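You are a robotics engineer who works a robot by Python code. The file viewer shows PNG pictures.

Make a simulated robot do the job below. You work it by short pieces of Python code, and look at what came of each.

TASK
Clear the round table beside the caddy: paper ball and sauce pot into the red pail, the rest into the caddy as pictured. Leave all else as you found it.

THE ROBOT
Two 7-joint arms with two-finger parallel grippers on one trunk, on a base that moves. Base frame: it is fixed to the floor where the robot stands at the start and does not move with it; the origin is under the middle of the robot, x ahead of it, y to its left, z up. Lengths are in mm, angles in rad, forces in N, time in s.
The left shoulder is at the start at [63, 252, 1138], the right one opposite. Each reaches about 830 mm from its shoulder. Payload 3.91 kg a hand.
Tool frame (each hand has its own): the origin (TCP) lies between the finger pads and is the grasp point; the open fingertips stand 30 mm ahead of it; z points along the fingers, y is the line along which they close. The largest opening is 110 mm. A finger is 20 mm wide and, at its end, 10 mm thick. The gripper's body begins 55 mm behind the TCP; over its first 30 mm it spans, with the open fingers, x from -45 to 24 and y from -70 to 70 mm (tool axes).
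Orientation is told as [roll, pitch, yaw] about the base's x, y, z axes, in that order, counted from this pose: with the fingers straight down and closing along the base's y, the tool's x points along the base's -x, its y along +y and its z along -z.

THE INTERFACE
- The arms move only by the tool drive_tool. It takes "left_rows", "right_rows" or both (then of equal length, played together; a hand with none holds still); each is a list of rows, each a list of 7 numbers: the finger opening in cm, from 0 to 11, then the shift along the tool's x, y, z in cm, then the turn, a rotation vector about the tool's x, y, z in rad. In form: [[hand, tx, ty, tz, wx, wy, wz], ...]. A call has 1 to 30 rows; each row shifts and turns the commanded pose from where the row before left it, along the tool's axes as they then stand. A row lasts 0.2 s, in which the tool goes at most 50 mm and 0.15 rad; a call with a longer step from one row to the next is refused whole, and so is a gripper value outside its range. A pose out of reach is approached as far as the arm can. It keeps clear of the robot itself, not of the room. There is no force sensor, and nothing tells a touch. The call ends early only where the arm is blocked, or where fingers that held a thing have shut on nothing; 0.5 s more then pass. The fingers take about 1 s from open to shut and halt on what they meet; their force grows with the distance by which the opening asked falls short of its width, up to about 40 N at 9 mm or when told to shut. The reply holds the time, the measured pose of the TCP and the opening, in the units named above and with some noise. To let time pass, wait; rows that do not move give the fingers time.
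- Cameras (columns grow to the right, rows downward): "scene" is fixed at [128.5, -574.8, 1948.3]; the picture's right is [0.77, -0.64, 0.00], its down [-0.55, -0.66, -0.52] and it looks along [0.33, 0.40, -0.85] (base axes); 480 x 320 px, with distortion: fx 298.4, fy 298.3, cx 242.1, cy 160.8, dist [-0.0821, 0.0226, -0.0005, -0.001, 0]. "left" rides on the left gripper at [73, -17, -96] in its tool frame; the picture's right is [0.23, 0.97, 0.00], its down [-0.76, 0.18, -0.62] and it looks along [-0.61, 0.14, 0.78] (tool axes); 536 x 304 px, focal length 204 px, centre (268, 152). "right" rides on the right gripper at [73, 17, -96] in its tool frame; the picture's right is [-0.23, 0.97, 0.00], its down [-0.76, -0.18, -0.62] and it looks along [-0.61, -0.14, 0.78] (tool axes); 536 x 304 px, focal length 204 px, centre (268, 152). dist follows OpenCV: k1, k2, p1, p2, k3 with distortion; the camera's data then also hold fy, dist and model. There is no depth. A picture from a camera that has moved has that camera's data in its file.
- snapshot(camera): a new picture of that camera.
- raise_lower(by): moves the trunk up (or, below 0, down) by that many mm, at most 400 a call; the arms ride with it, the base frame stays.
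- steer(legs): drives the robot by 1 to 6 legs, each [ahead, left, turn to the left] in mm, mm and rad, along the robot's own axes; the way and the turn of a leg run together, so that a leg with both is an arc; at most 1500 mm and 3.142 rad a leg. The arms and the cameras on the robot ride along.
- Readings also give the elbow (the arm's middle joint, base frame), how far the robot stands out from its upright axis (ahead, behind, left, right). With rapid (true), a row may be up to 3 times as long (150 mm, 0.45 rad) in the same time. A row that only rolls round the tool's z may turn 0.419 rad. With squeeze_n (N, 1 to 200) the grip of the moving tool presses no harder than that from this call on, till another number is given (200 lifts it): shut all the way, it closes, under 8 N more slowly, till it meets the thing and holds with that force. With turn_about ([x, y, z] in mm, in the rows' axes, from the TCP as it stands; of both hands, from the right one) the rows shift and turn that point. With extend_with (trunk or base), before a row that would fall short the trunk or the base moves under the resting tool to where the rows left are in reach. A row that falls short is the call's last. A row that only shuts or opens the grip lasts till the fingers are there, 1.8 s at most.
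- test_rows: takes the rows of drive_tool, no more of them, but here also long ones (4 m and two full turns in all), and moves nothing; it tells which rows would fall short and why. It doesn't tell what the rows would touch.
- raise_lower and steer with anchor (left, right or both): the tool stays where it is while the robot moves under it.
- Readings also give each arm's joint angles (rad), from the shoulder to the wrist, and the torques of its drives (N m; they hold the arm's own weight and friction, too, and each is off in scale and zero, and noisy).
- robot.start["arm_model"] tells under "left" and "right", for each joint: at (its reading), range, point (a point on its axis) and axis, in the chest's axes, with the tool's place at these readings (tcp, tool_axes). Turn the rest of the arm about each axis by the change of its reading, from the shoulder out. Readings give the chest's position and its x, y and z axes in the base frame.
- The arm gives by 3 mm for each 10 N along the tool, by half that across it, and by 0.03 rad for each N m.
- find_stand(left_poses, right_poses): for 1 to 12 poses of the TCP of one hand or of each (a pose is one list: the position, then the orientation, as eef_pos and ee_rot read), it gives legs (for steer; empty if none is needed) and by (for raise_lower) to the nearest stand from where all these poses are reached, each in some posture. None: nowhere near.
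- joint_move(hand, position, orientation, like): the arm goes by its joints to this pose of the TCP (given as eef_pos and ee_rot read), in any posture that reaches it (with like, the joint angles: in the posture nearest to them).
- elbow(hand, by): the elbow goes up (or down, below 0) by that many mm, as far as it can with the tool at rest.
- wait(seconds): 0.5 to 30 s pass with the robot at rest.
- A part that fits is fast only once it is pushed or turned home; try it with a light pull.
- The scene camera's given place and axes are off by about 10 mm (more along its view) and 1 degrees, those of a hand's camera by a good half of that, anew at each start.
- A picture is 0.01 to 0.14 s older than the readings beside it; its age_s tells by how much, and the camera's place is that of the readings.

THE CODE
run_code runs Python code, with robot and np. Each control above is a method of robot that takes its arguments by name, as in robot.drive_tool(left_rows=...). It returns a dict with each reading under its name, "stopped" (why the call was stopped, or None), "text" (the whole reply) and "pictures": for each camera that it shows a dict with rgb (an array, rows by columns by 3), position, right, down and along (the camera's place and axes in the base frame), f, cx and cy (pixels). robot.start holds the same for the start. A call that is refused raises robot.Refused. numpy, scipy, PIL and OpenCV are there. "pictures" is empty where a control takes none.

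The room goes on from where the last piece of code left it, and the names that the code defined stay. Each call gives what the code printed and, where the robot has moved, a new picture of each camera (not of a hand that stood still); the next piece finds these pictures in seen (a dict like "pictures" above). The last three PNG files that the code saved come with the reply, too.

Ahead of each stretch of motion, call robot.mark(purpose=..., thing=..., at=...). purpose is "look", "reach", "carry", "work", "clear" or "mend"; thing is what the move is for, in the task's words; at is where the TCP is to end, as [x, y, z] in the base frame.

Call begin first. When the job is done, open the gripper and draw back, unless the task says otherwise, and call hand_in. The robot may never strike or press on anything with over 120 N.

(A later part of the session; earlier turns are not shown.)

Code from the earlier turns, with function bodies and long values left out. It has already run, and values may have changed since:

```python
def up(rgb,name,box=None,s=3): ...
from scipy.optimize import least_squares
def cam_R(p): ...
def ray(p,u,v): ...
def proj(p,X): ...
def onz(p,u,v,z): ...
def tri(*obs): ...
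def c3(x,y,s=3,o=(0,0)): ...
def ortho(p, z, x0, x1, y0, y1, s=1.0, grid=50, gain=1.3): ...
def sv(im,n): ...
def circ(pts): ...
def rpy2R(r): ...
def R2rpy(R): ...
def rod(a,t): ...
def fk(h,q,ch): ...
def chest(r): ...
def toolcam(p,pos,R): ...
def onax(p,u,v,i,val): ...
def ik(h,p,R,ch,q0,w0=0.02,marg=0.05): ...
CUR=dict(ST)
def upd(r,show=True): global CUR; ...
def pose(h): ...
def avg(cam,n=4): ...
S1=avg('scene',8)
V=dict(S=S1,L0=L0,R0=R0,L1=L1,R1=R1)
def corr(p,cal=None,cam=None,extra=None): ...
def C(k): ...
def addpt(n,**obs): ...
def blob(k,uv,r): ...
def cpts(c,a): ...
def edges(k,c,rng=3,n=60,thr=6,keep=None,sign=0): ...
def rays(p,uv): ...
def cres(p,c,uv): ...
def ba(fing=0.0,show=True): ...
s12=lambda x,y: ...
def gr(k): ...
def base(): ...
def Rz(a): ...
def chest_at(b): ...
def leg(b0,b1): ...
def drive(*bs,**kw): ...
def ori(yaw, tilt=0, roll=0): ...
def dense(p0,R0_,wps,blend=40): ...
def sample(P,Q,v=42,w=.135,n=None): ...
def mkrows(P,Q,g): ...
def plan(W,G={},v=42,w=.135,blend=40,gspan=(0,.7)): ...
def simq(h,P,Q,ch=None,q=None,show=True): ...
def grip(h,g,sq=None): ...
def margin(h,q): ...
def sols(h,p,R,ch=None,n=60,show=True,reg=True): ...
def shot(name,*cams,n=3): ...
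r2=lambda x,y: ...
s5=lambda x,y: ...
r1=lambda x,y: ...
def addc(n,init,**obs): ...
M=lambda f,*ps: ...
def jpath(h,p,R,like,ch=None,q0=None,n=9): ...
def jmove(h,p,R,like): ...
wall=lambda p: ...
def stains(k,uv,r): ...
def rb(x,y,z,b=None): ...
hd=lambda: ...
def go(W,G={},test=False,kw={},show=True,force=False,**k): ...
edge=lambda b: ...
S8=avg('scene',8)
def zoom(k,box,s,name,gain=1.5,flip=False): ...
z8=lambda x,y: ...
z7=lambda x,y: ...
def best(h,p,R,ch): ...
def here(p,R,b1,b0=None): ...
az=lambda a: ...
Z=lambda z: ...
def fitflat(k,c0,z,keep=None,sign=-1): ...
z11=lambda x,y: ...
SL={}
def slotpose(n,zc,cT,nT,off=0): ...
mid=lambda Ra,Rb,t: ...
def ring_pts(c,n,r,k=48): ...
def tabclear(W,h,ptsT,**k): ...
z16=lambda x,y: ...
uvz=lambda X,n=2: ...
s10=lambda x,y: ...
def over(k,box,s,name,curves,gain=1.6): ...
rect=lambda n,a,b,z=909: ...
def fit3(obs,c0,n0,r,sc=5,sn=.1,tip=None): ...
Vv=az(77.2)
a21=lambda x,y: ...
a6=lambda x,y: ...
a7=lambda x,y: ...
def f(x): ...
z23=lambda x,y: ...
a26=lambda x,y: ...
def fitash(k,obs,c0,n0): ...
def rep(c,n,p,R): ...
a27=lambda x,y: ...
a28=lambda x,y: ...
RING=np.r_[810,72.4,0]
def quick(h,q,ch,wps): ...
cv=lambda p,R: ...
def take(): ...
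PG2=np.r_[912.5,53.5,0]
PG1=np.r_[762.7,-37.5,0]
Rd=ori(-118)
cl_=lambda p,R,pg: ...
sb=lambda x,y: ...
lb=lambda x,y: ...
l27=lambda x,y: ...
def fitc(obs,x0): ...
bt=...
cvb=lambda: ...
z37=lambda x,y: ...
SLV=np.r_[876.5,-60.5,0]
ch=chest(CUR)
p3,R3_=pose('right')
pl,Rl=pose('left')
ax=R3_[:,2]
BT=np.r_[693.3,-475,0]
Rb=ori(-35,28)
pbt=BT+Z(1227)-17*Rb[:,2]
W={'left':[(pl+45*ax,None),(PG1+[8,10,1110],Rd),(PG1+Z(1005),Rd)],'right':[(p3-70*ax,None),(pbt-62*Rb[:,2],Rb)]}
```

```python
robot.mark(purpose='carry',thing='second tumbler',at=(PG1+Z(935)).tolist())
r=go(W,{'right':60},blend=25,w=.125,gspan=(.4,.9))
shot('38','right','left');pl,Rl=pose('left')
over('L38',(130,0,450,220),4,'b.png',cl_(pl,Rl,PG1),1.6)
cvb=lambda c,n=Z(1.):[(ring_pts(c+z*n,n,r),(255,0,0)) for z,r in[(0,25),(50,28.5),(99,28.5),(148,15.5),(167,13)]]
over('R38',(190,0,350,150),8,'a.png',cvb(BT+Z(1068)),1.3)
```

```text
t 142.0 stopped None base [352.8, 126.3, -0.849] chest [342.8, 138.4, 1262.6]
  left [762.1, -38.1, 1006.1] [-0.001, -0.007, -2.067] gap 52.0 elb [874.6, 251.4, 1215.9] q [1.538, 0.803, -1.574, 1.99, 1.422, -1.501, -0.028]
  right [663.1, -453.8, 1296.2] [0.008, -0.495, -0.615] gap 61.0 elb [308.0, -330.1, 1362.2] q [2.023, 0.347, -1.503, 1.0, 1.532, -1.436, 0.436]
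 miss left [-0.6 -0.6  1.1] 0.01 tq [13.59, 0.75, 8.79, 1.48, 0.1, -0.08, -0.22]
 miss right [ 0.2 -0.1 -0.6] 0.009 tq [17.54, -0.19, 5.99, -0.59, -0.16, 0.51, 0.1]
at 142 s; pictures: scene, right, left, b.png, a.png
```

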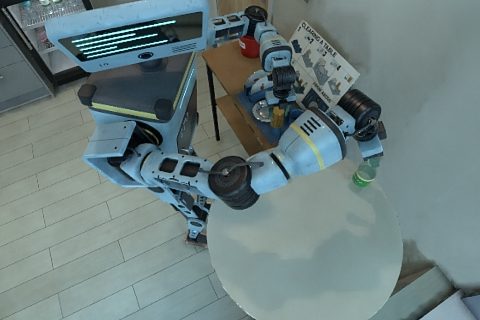

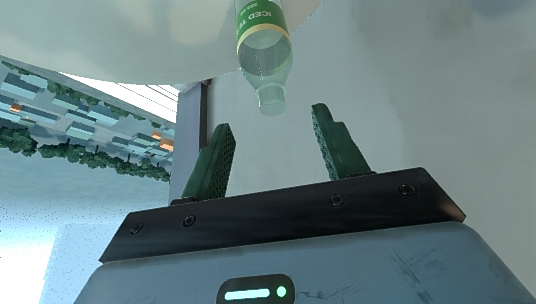

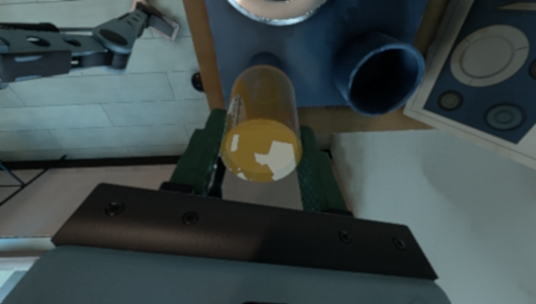

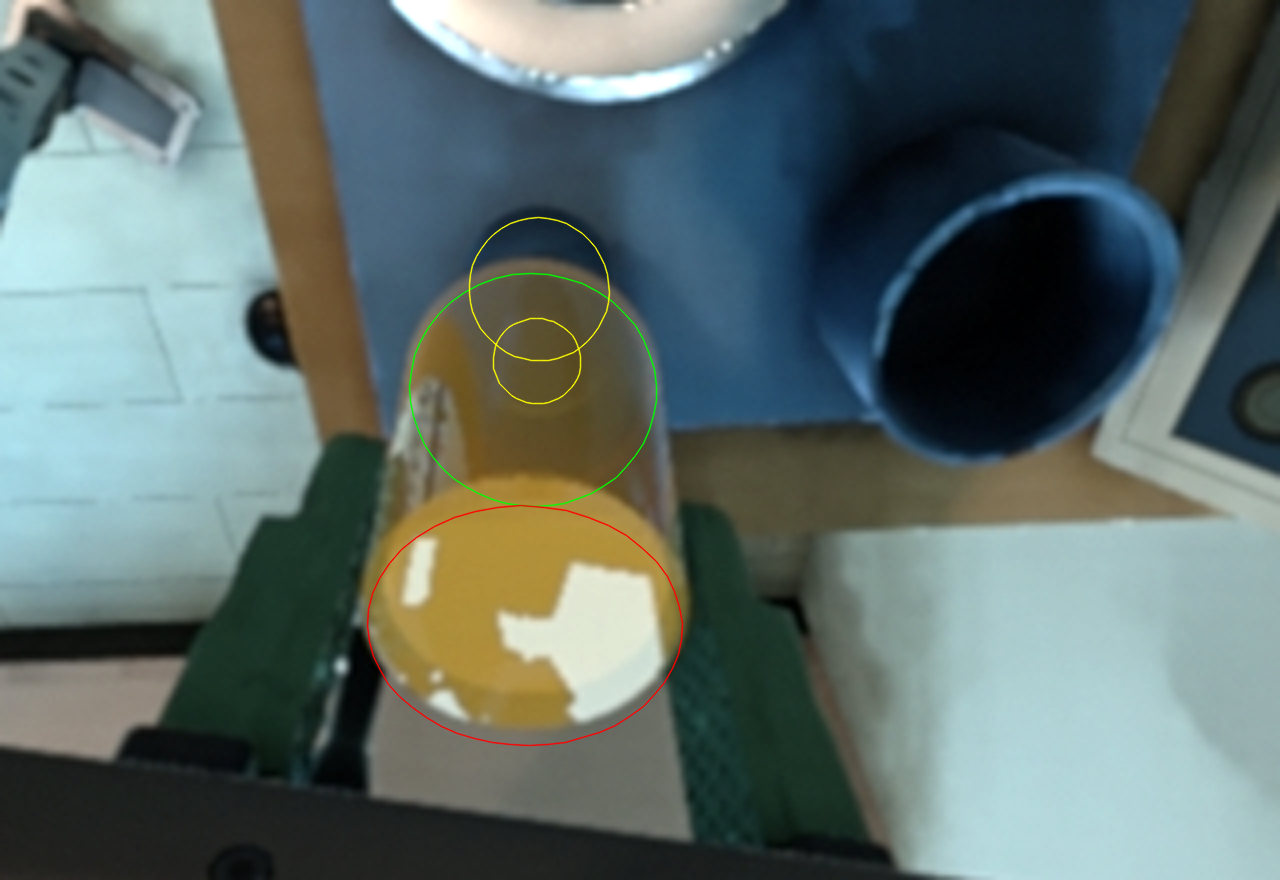

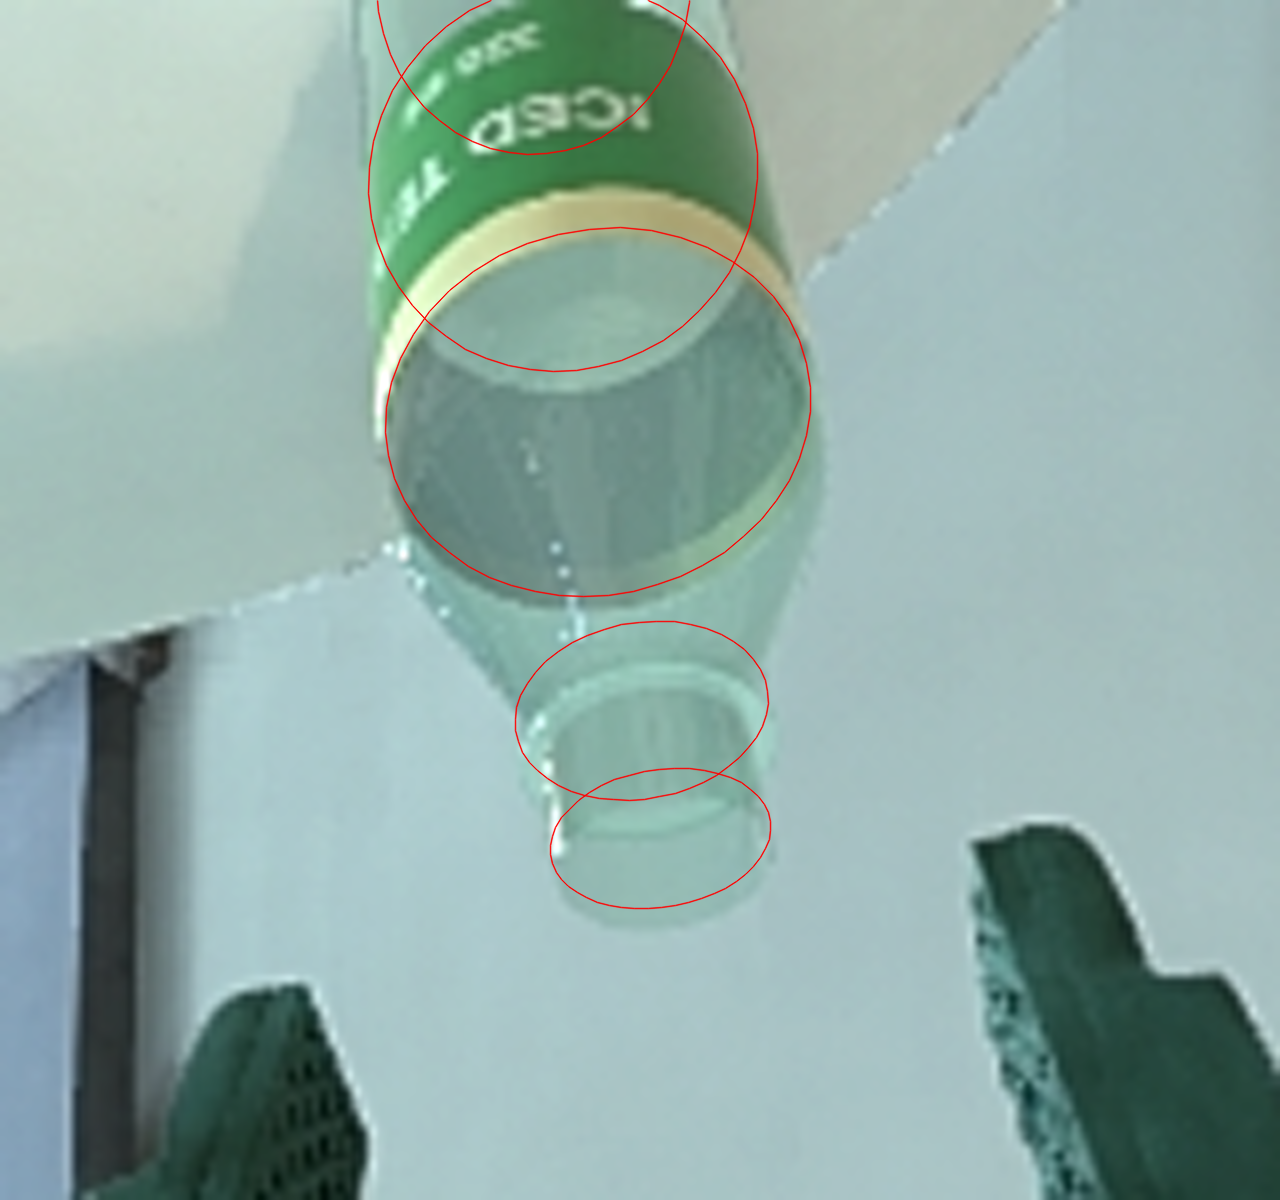

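```python
BT=np.r_[694.2,-475.8,0];Rb=ori(-35,24);pbt=BT+Z(1224.5)+2*az(-35)-30*Rb[:,2]
o=-3*Rd[:,0]
W={'left':[(PG1+o+Z(985),Rd),(PG1+o+Z(935),Rd)],'right':[(pbt-30*Rb[:,2],Rb),(pbt,Rb)]}
r=go(W,{'right':50},v=15,blend=8)
shot('39','left','right');pl,Rl=pose('left');over('L39',(130,0,450,220),4,'b.png',cl_(pl-o,Rl,PG1),1.6)
over('R39',(190,0,350,200),6,'a.png',cvb(BT+Z(1069)),1.3)
```

```text
t 144.1 stopped None base [352.8, 126.3, -0.849] chest [342.6, 138.8, 1262.4]
  left [761.5, -40.1, 937.6] [0.003, 0.005, -2.057] gap 52.0 elb [868.0, 241.4, 1189.4] q [1.44, 0.766, -1.651, 1.916, 1.302, -1.398, -0.028]
  right [684.2, -469.3, 1251.0] [-0.001, -0.412, -0.61] gap 50.7 elb [346.2, -311.1, 1343.4] q [1.951, 0.22, -1.508, 0.754, 1.529, -1.44, 0.309]
 miss left [0.2 0.  2.6] 0.006 tq [10.48, -0.83, 5.76, 1.34, 0.05, 0.9, -0.27]
 miss right [-1.6  0.6 -0.9] 0.007 tq [19.27, 0.15, 4.54, -0.57, -0.18, 0.46, 0.12]
at 144 s; pictures: scene, right, left, b.png, a.png
```

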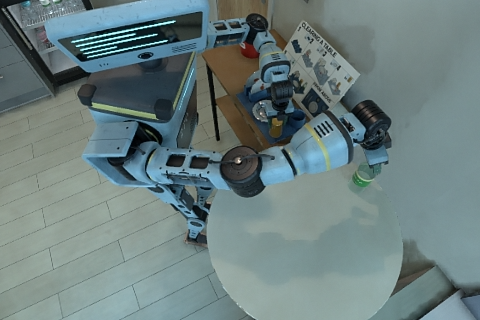

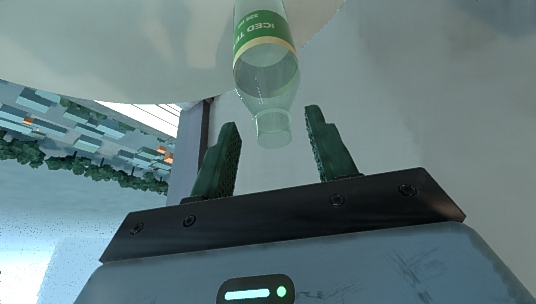

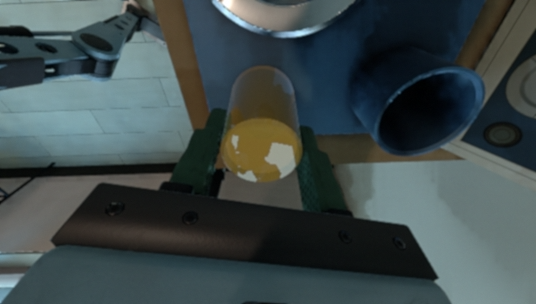

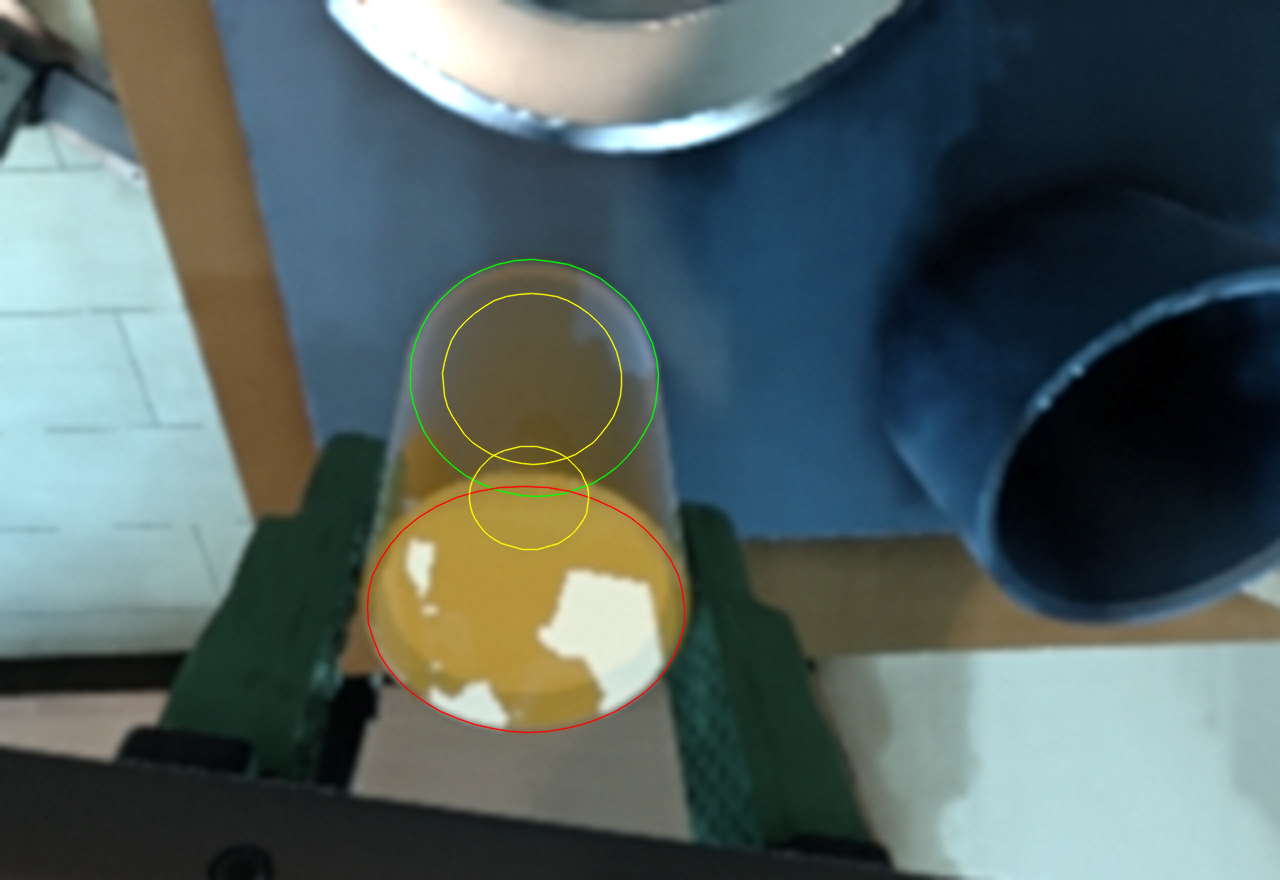

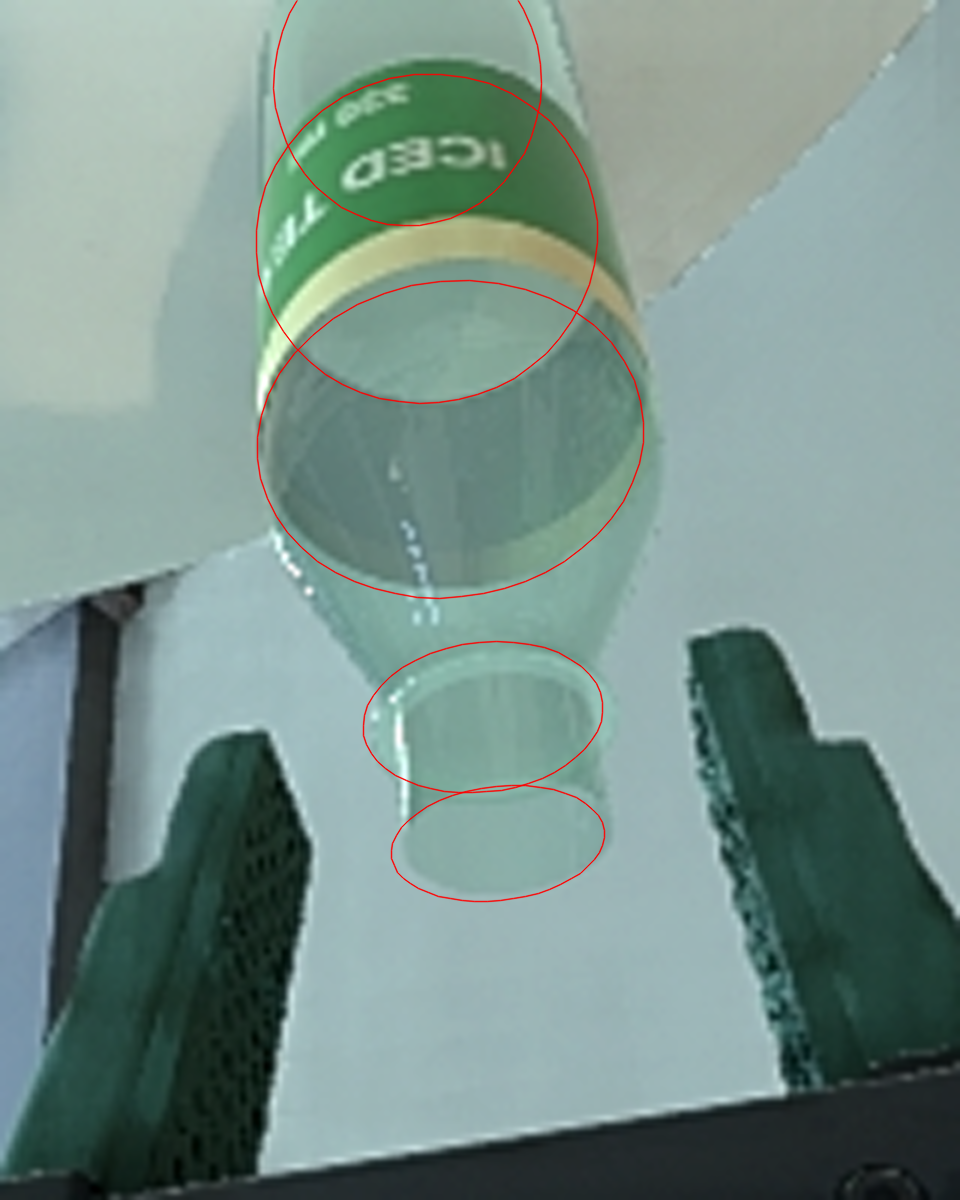

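```python
robot.mark(purpose='clear',thing='second tumbler',at=rb(350,330,1150).tolist())
grip('left',74);shot('40','left')
robot.mark(purpose='reach',thing='bottle',at=pbt.tolist())
grip('right',0,25);shot('40','right')
p3,R3_=pose('right');bT=R3_.T@(BT+Z(1068)-p3);bnT=R3_.T@Z(1.)
B5=np.array([352,128,-.38]);Rs=ori(0,24);ps=SLV+Z(1098)-Rs@bT
W={'left':[(pl+Z(100),None),(rb(350,330,1150),ori(hd()-25,10))],'right':[(p3+Z(28)-8*az(-35),None),here(ps,Rs,B5)]}
go(W,test=True,v=30,blend=15)
robot.mark(purpose='carry',thing='bottle',at=(ps-Z(240)).tolist())
r=go(W,v=30,blend=15)
shot('41','right');p3,R3_=pose('right')
over('L40',(130,0,450,220),3,'c.png',cl_(pl-o,Rl,PG1),1.6)
over('R40',(190,0,350,200),4,'a.png',cvb(BT+Z(1068)),1.3);over('R41',(190,0,350,200),4,'b.png',cvb(p3+R3_@bT,R3_@bnT),1.3)
```

```text
grip left 73.8 [760.9, -41.5, 934.7] None
grip right 23.0 [684.3, -469.8, 1251.6] None
left sim err 0.0009 q [ 1.76  1.31 -1.37  2.22  1.66 -1.61  0.48] elbow [ 855.  413. 1273.]
right sim err 0.0009 q [ 2.03  0.14 -1.47  1.21  1.56 -1.5   0.71] elbow [ 362. -291. 1372.]
11 rows: every row is in reach
t 149.2 stopped None base [352.8, 126.2, -0.849] chest [344.4, 138.1, 1262.2]
  left [831.7, 82.0, 1149.3] [-0.001, -0.176, -1.286] gap 73.8 elb [856.5, 416.4, 1274.0] q [1.747, 1.314, -1.356, 2.225, 1.658, -1.613, 0.478]
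  right [726.0, -276.5, 1281.4] [-0.003, -0.419, -0.47] gap 22.7 elb [365.6, -288.7, 1375.1] q [2.046, 0.136, -1.489, 1.197, 1.571, -1.496, 0.709]
 miss left [-0.1  0.4 -0.7] 0.002 tq [8.6, -1.25, 7.25, -0.58, -0.08, 0.11, -0.22]
 miss right [ 1.7 -2.2 -0.2] 0.004 tq [16.59, 0.97, 6.89, -1.89, -0.14, 0.29, 0.06]
at 149 s; pictures: scene, right, left, c.png, a.png, b.png
```

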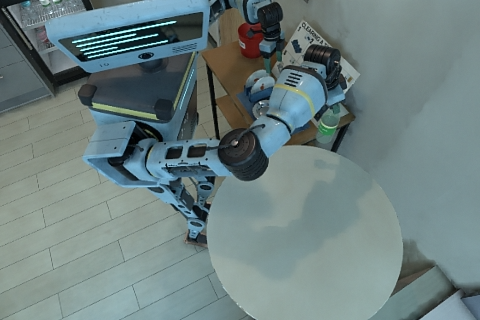

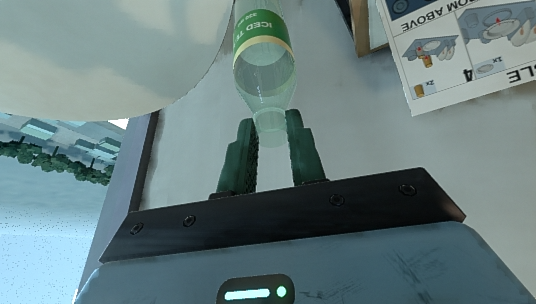

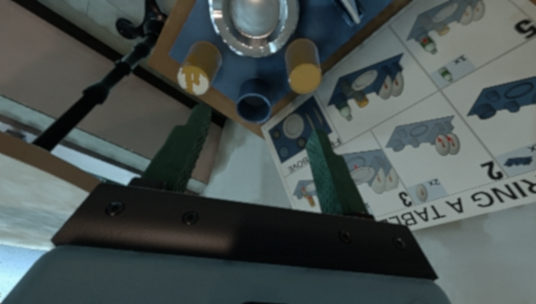

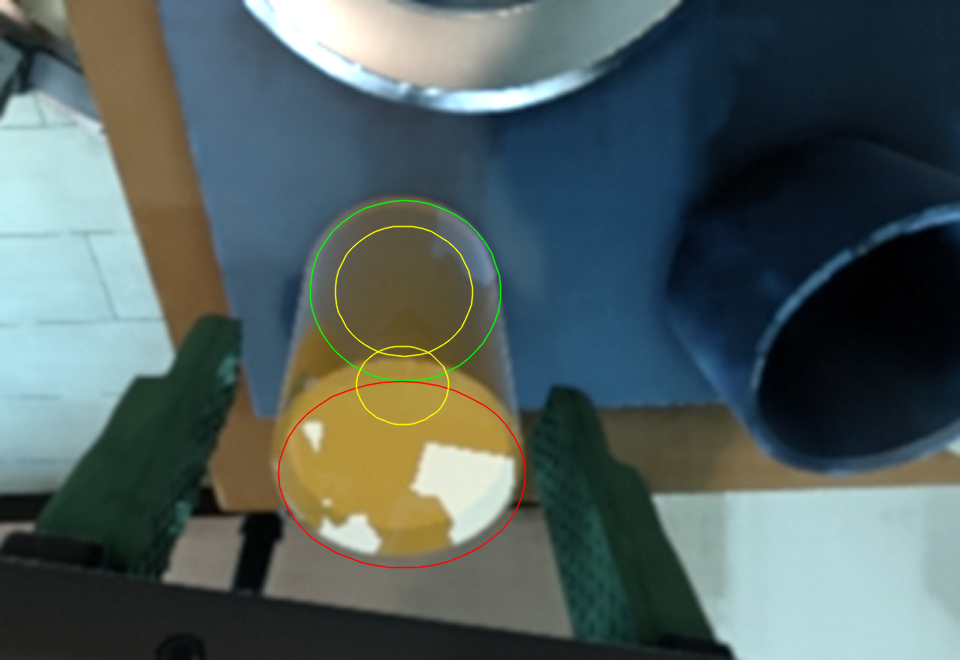

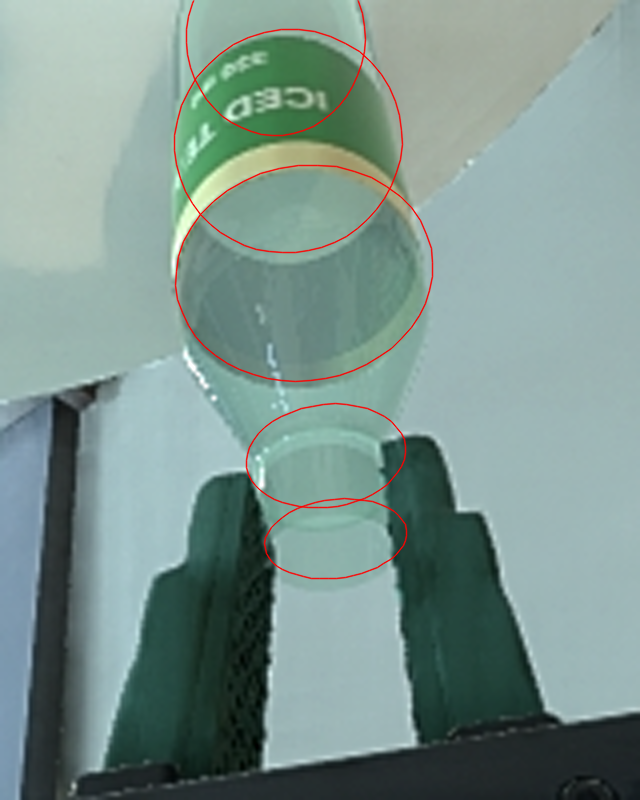

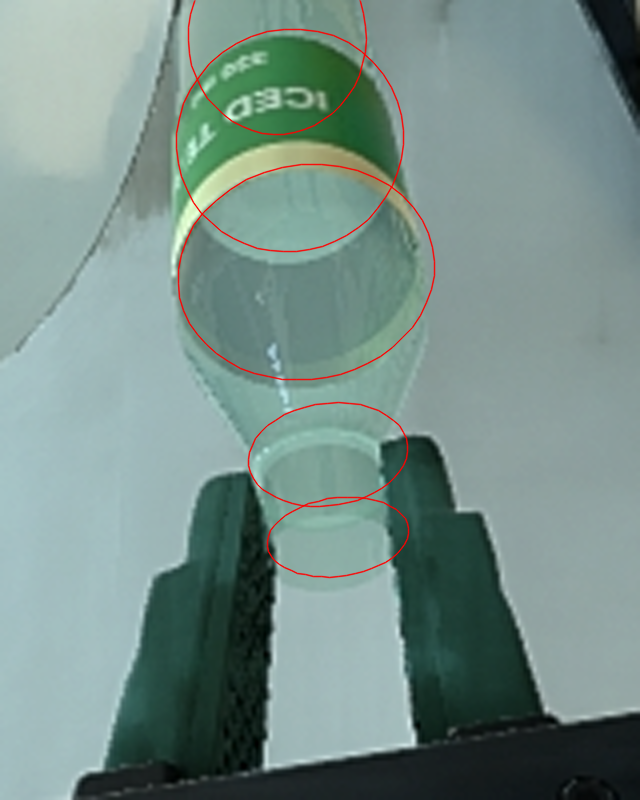

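```python
shot('41','left')
r=drive(B5)
SLV=np.r_[876.3,-60,0];ps=SLV+Z(925)-Rs@bT
r=go({'right':[(ps+Z(90),Rs),(ps,Rs)]},v=34)
shot('42','right','left');V['S42']=avg('scene',6);p3,R3_=pose('right');c=p3+R3_@bT;n=R3_@bnT;print(c,n)
cs=[(ring_pts(SLV+Z(909.6),Z(1.),30.5),(255,255,0)),(ring_pts(SLV+Z(909.6),Z(1.),35),(255,255,0))]
over('R42',(190,0,350,110),8,'a.png',cvb(c,n)+cs,1.5);over('L42',(40,40,220,220),6,'b.png',cvb(c,n)+cs,1.6);over('S42',(265,65,330,140),12,'c.png',cvb(c,n)+cs,1.6)
```

```text
t 151.1 stopped None base [350.7, 128.1, -0.379] chest [339.8, 134.1, 1261.1]
  left [799.4, 304.0, 1149.5] [-0.001, -0.175, -0.821] gap 73.8 elb [672.5, 609.0, 1273.4] q [1.747, 1.312, -1.356, 2.225, 1.658, -1.613, 0.478]
  right [865.7, -63.5, 1282.5] [-0.005, -0.418, -0.003] gap 22.7 elb [546.7, -237.0, 1375.3] q [2.046, 0.136, -1.489, 1.197, 1.571, -1.496, 0.71]
t 152.9 stopped None base [350.7, 128.2, -0.379] chest [339.3, 134.5, 1261.5]
  left [799.4, 304.4, 1149.7] [0.001, -0.18, -0.819] gap 73.8 elb [672.5, 609.0, 1273.4] q [1.745, 1.312, -1.36, 2.224, 1.658, -1.611, 0.478]
  right [865.8, -59.3, 1107.2] [0.001, -0.423, 0.004] gap 22.7 elb [555.8, -264.8, 1287.9] q [1.785, 0.206, -1.63, 1.414, 1.342, -1.258, 0.876]
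 miss right [ 1.6  1.6 -1.4] 0.006 tq [16.51, -0.02, 7.47, -1.05, -0.25, 0.36, 0.03]
[878.632 -58.161 923.687] [-0.007 -0.002  1.   ]
at 153 s; pictures: scene, right, left, a.png, b.png, c.png
```

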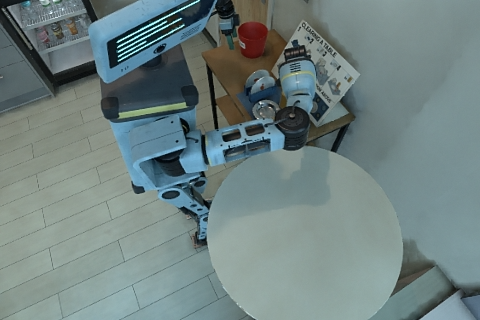

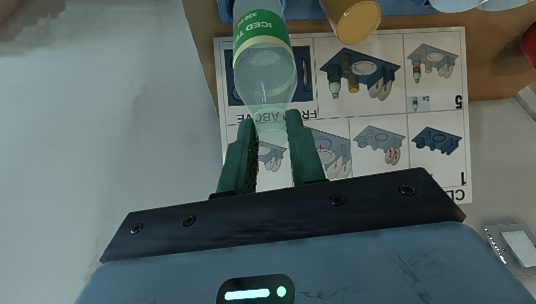

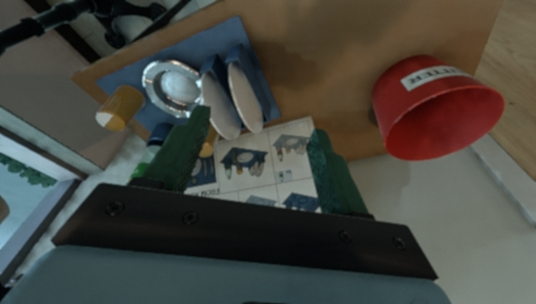

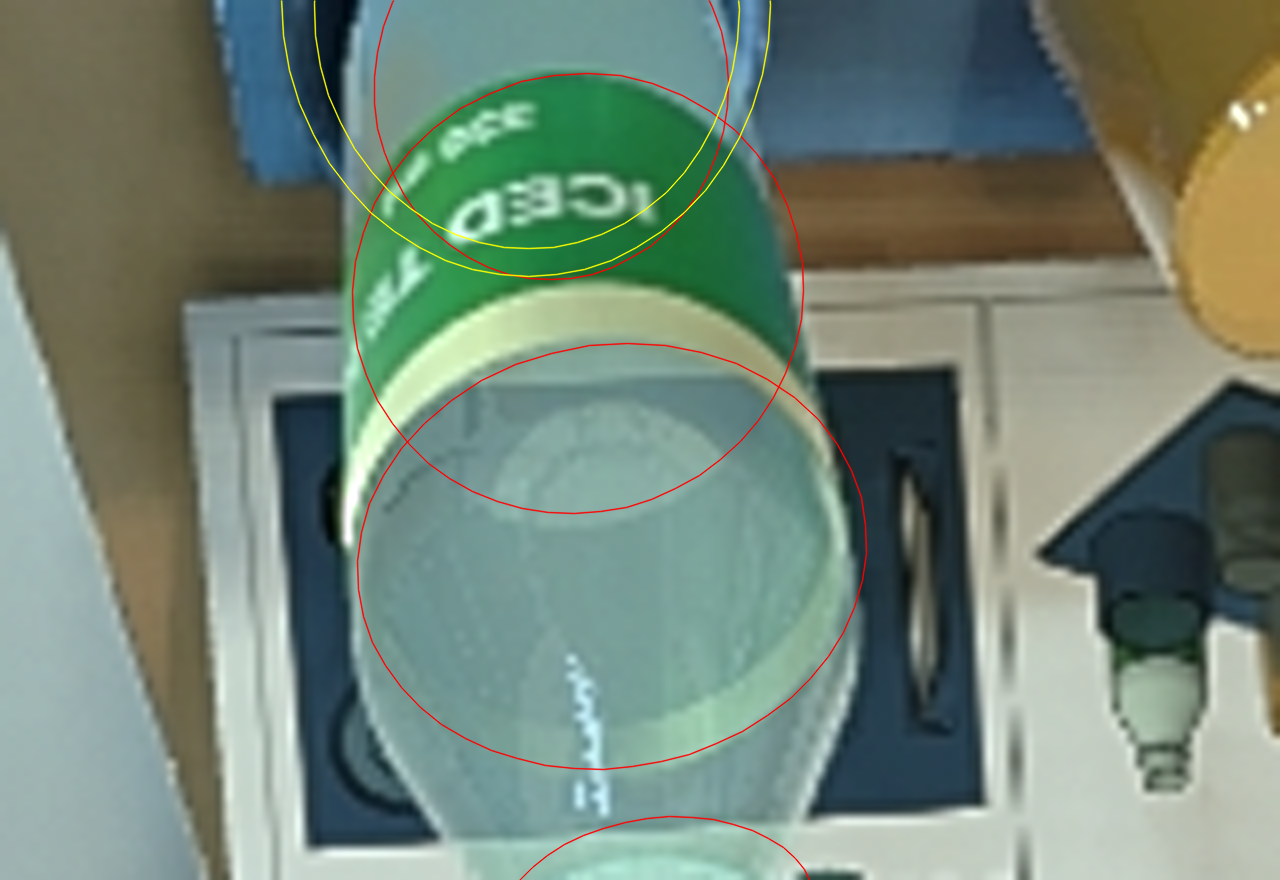

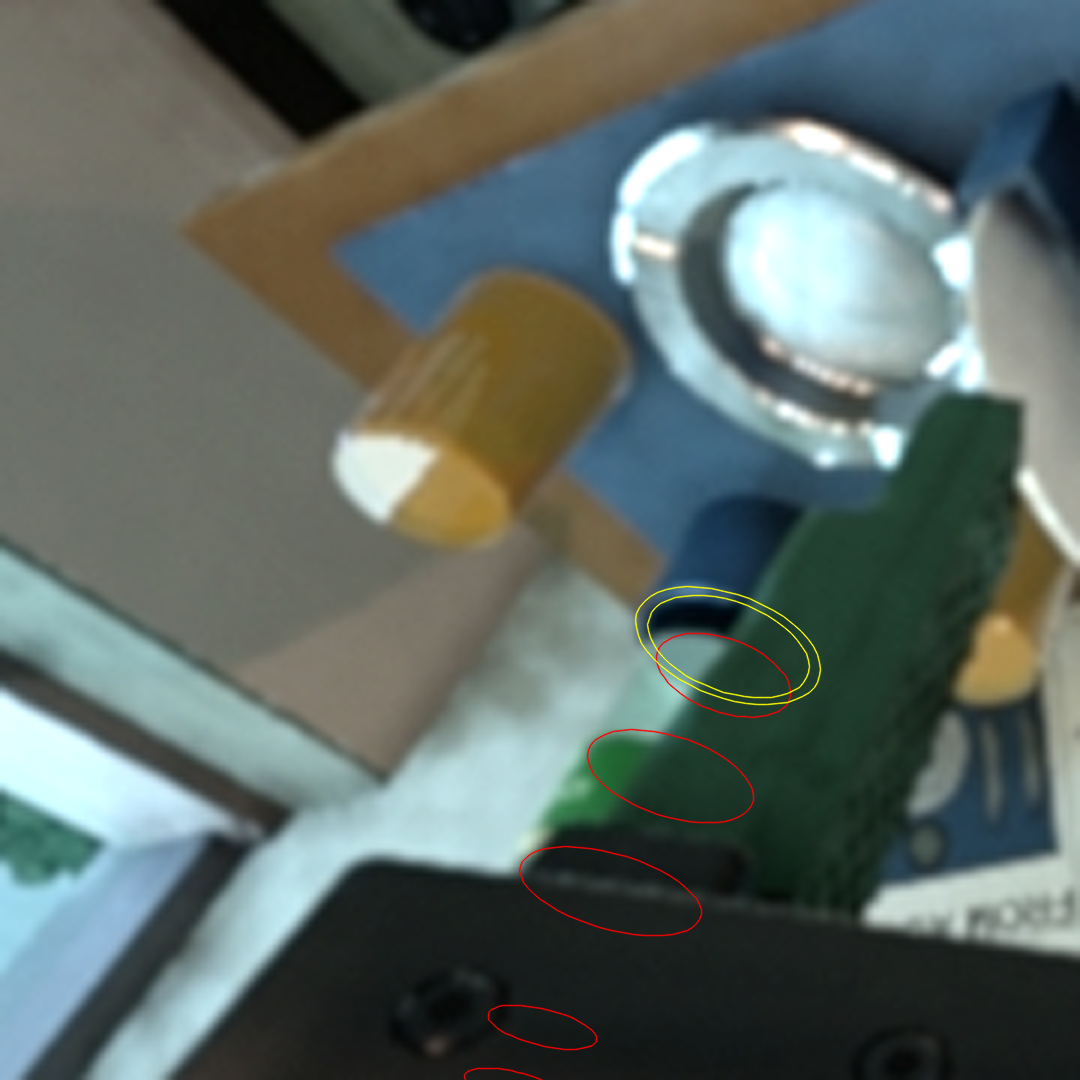

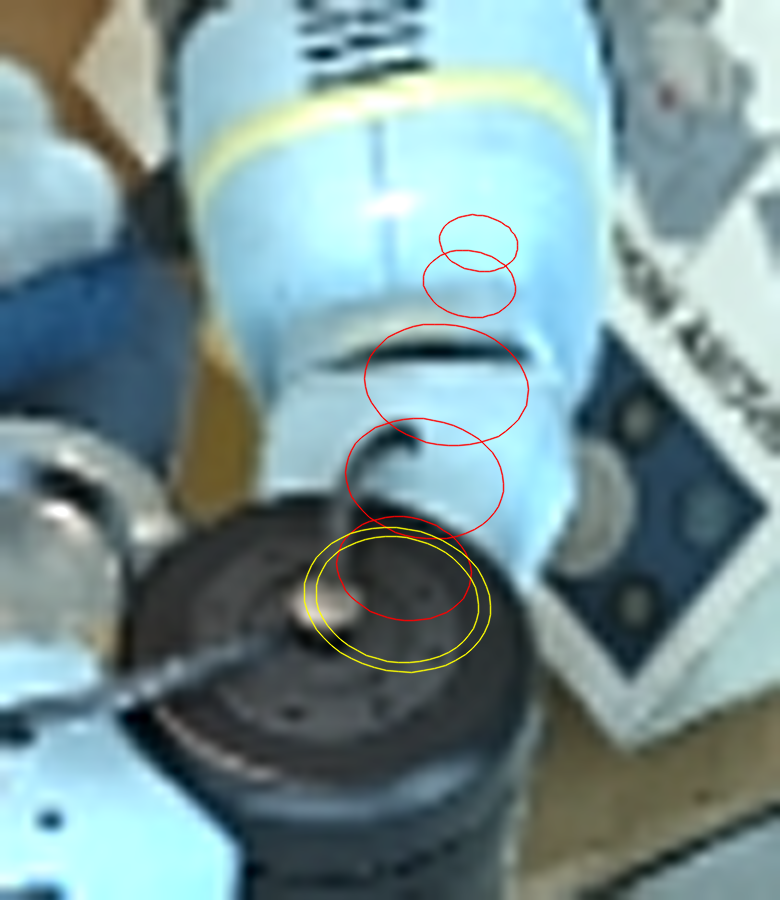

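```python
bp=lambda z:SLV+Z(z)-Rs@bT
r=go({'right':[(bp(917),Rs),(bp(897),Rs)]},v=9,blend=4)
shot('43','right');p3,R3_=pose('right');c=p3+R3_@bT;n=R3_@bnT;print(c,n)
over('R43',(190,0,350,160),6,'a.png',cvb(c,n)+cs,1.5)
```

```text
t 154.2 stopped None base [350.7, 128.2, -0.379] chest [340.1, 134.3, 1260.9]
  left [799.4, 304.5, 1149.6] [0.001, -0.178, -0.819] gap 73.8 elb [671.3, 609.0, 1267.6] q [1.749, 1.314, -1.356, 2.225, 1.658, -1.613, 0.478]
  right [865.0, -61.9, 1081.3] [0.001, -0.417, -0.002] gap 22.7 elb [557.5, -265.6, 1278.4] q [1.761, 0.208, -1.67, 1.417, 1.321, -1.22, 0.897]
 miss right [ 0.8 -1.   0.7] 0.003 tq [17.15, -0.72, 7.68, -0.67, -0.33, 0.35, 0.12]
[876.737 -60.836 897.713] [-0.001 -0.002  1.   ]
at 154 s; pictures: scene, right, a.png
```

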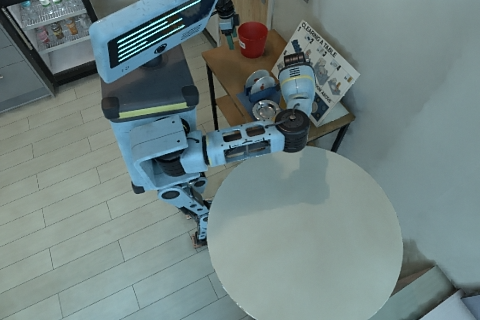

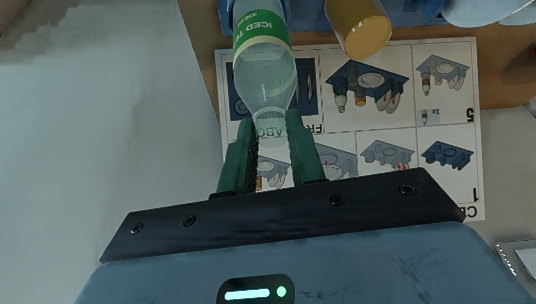

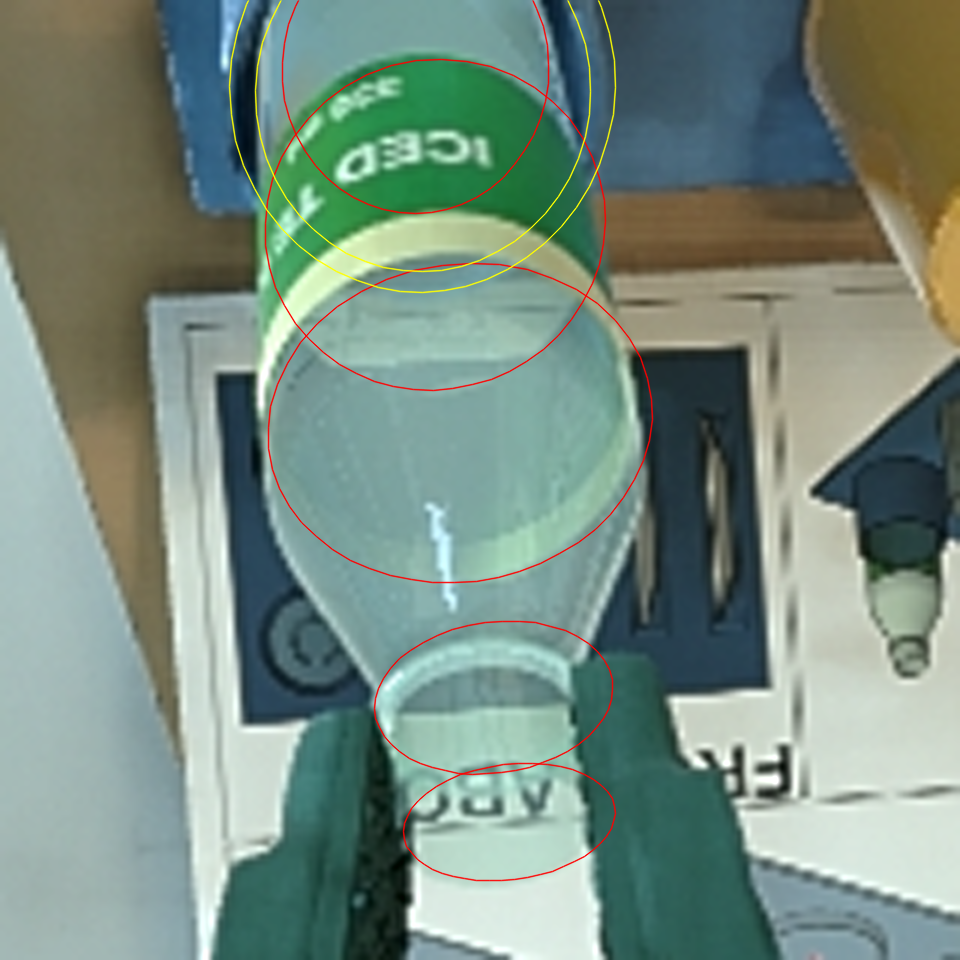

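```python
r=go({'right':[(bp(856.5),Rs)]},v=13)
robot.mark(purpose='clear',thing='bottle',at=[700,-170,1210])
grip('right',60);shot('44','right');p3,R3_=pose('right')
r=go({'right':[(p3-70*R3_[:,2],None),([700,-170,1210],ori(10,3))]},{'right':80},blend=25,gspan=(.3,.8))
shot('45','right','left');V['S45']=avg('scene',8)
up_=Z(1.)
model=cvb(SLV+Z(856))+[(ring_pts(pg+Z(z),up_,r_),(0,255,0)) for pg in(PG1,PG2) for z,r_ in((856,28.6),(941,23.7))]+[(ring_pts(RING+Z(875),up_,63),(0,255,0))]+[(ring_pts(np.r_[SL[k][:2],920]-6*Vv,Vv,65.5),(255,255,0)) for k in SL]
over('R45',(200,0,536,220),4,'a.png',model,1.5);over('L45',(60,0,300,200),6,'b.png',model,1.6);over('R44',(190,0,400,200),4,'c.png',model,1.5)
```

```text
t 155.5 stopped None base [350.7, 128.2, -0.379] chest [340.1, 134.3, 1260.9]
  left [799.5, 304.5, 1149.5] [0.001, -0.178, -0.819] gap 73.8 elb [671.3, 609.0, 1267.6] q [1.749, 1.314, -1.356, 2.225, 1.658, -1.613, 0.478]
  right [862.9, -59.8, 1039.1] [0.0, -0.417, -0.002] gap 22.7 elb [556.2, -268.5, 1253.5] q [1.693, 0.202, -1.7, 1.412, 1.255, -1.171, 0.922]
 miss right [-1.3  1.1 -1. ] 0.003 tq [17.06, -0.61, 7.39, -0.24, -0.29, 0.41, 0.04]
grip right 59.6 [862.9, -59.7, 1039.1] None
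t 158.6 stopped None base [350.6, 128.2, -0.379] chest [340.2, 134.2, 1260.7]
  left [799.4, 304.5, 1149.4] [0.001, -0.178, -0.819] gap 73.8 elb [671.3, 609.0, 1267.6] q [1.749, 1.314, -1.356, 2.225, 1.66, -1.614, 0.478]
  right [700.1, -171.0, 1210.5] [0.0, -0.054, 0.176] gap 79.8 elb [460.0, -365.3, 1343.9] q [1.984, 0.623, -1.515, 1.766, 1.812, -1.696, 0.613]
 miss right [ 0.1 -1.   0.5] 0.002 tq [14.16, -1.53, 6.94, -2.28, 0.05, -0.04, 0.09]
at 159 s; pictures: scene, right, a.png, b.png, c.png
```

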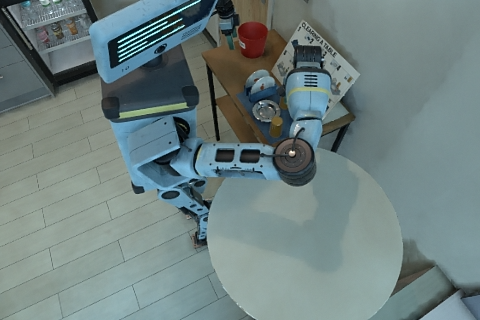

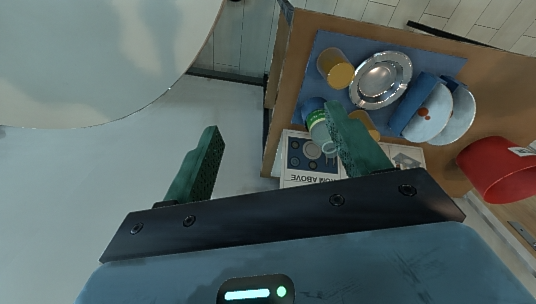

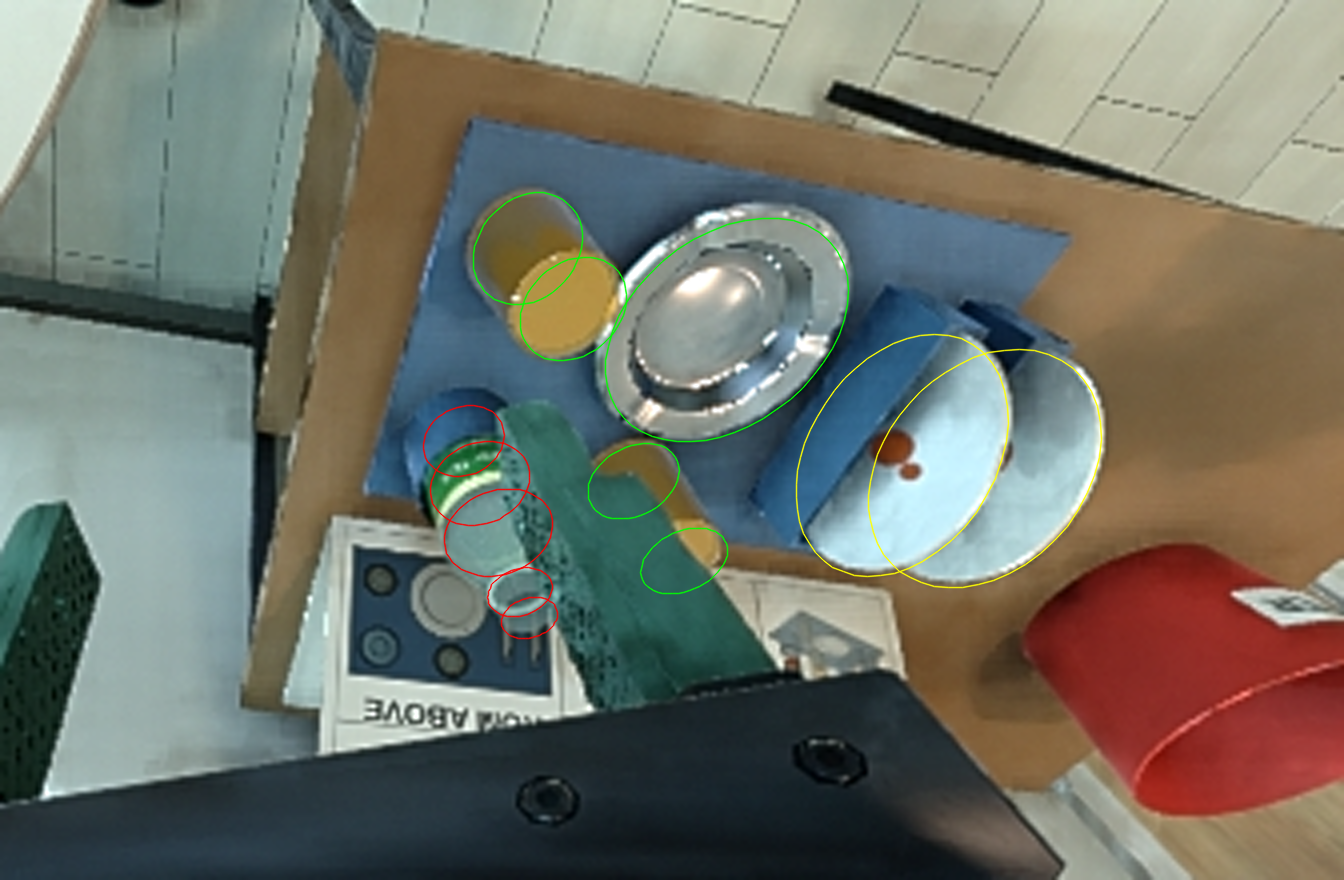

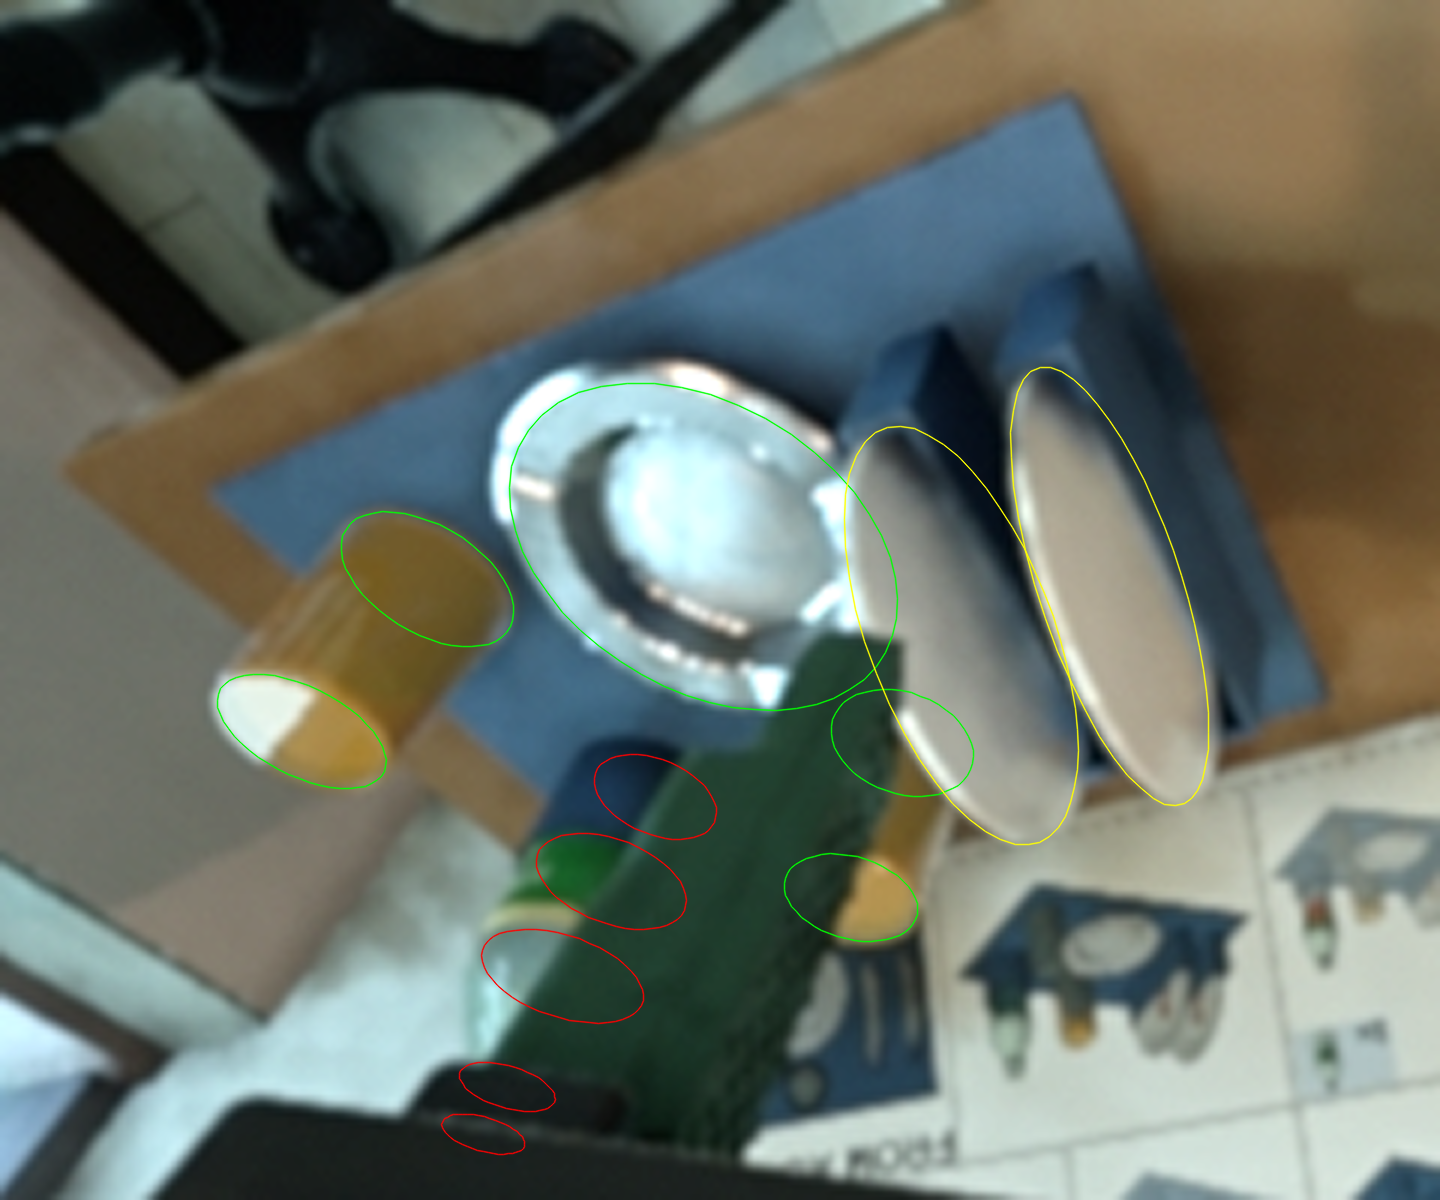

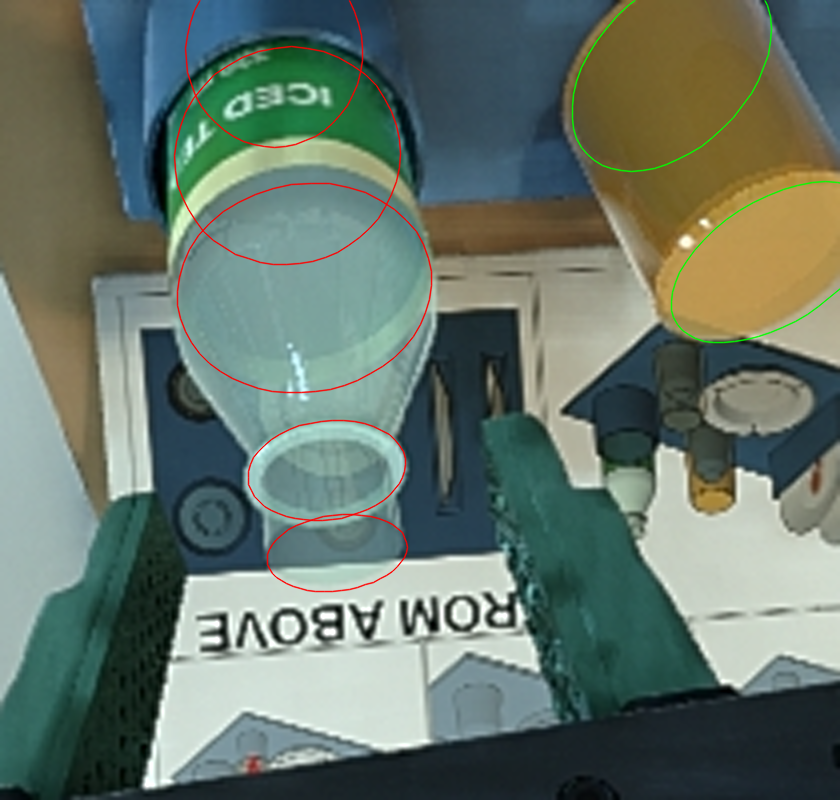

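```python
a=S1['rgb'][:,190:420];b=V['S45']['rgb'][:,190:420];d=(np.abs(a.astype(int)-b).clip(0,60)*4).astype(np.uint8)
up(np.hstack([a,b,d]),'a.png',None,2.3)
```

```text
at 159 s; pictures: a.png
```

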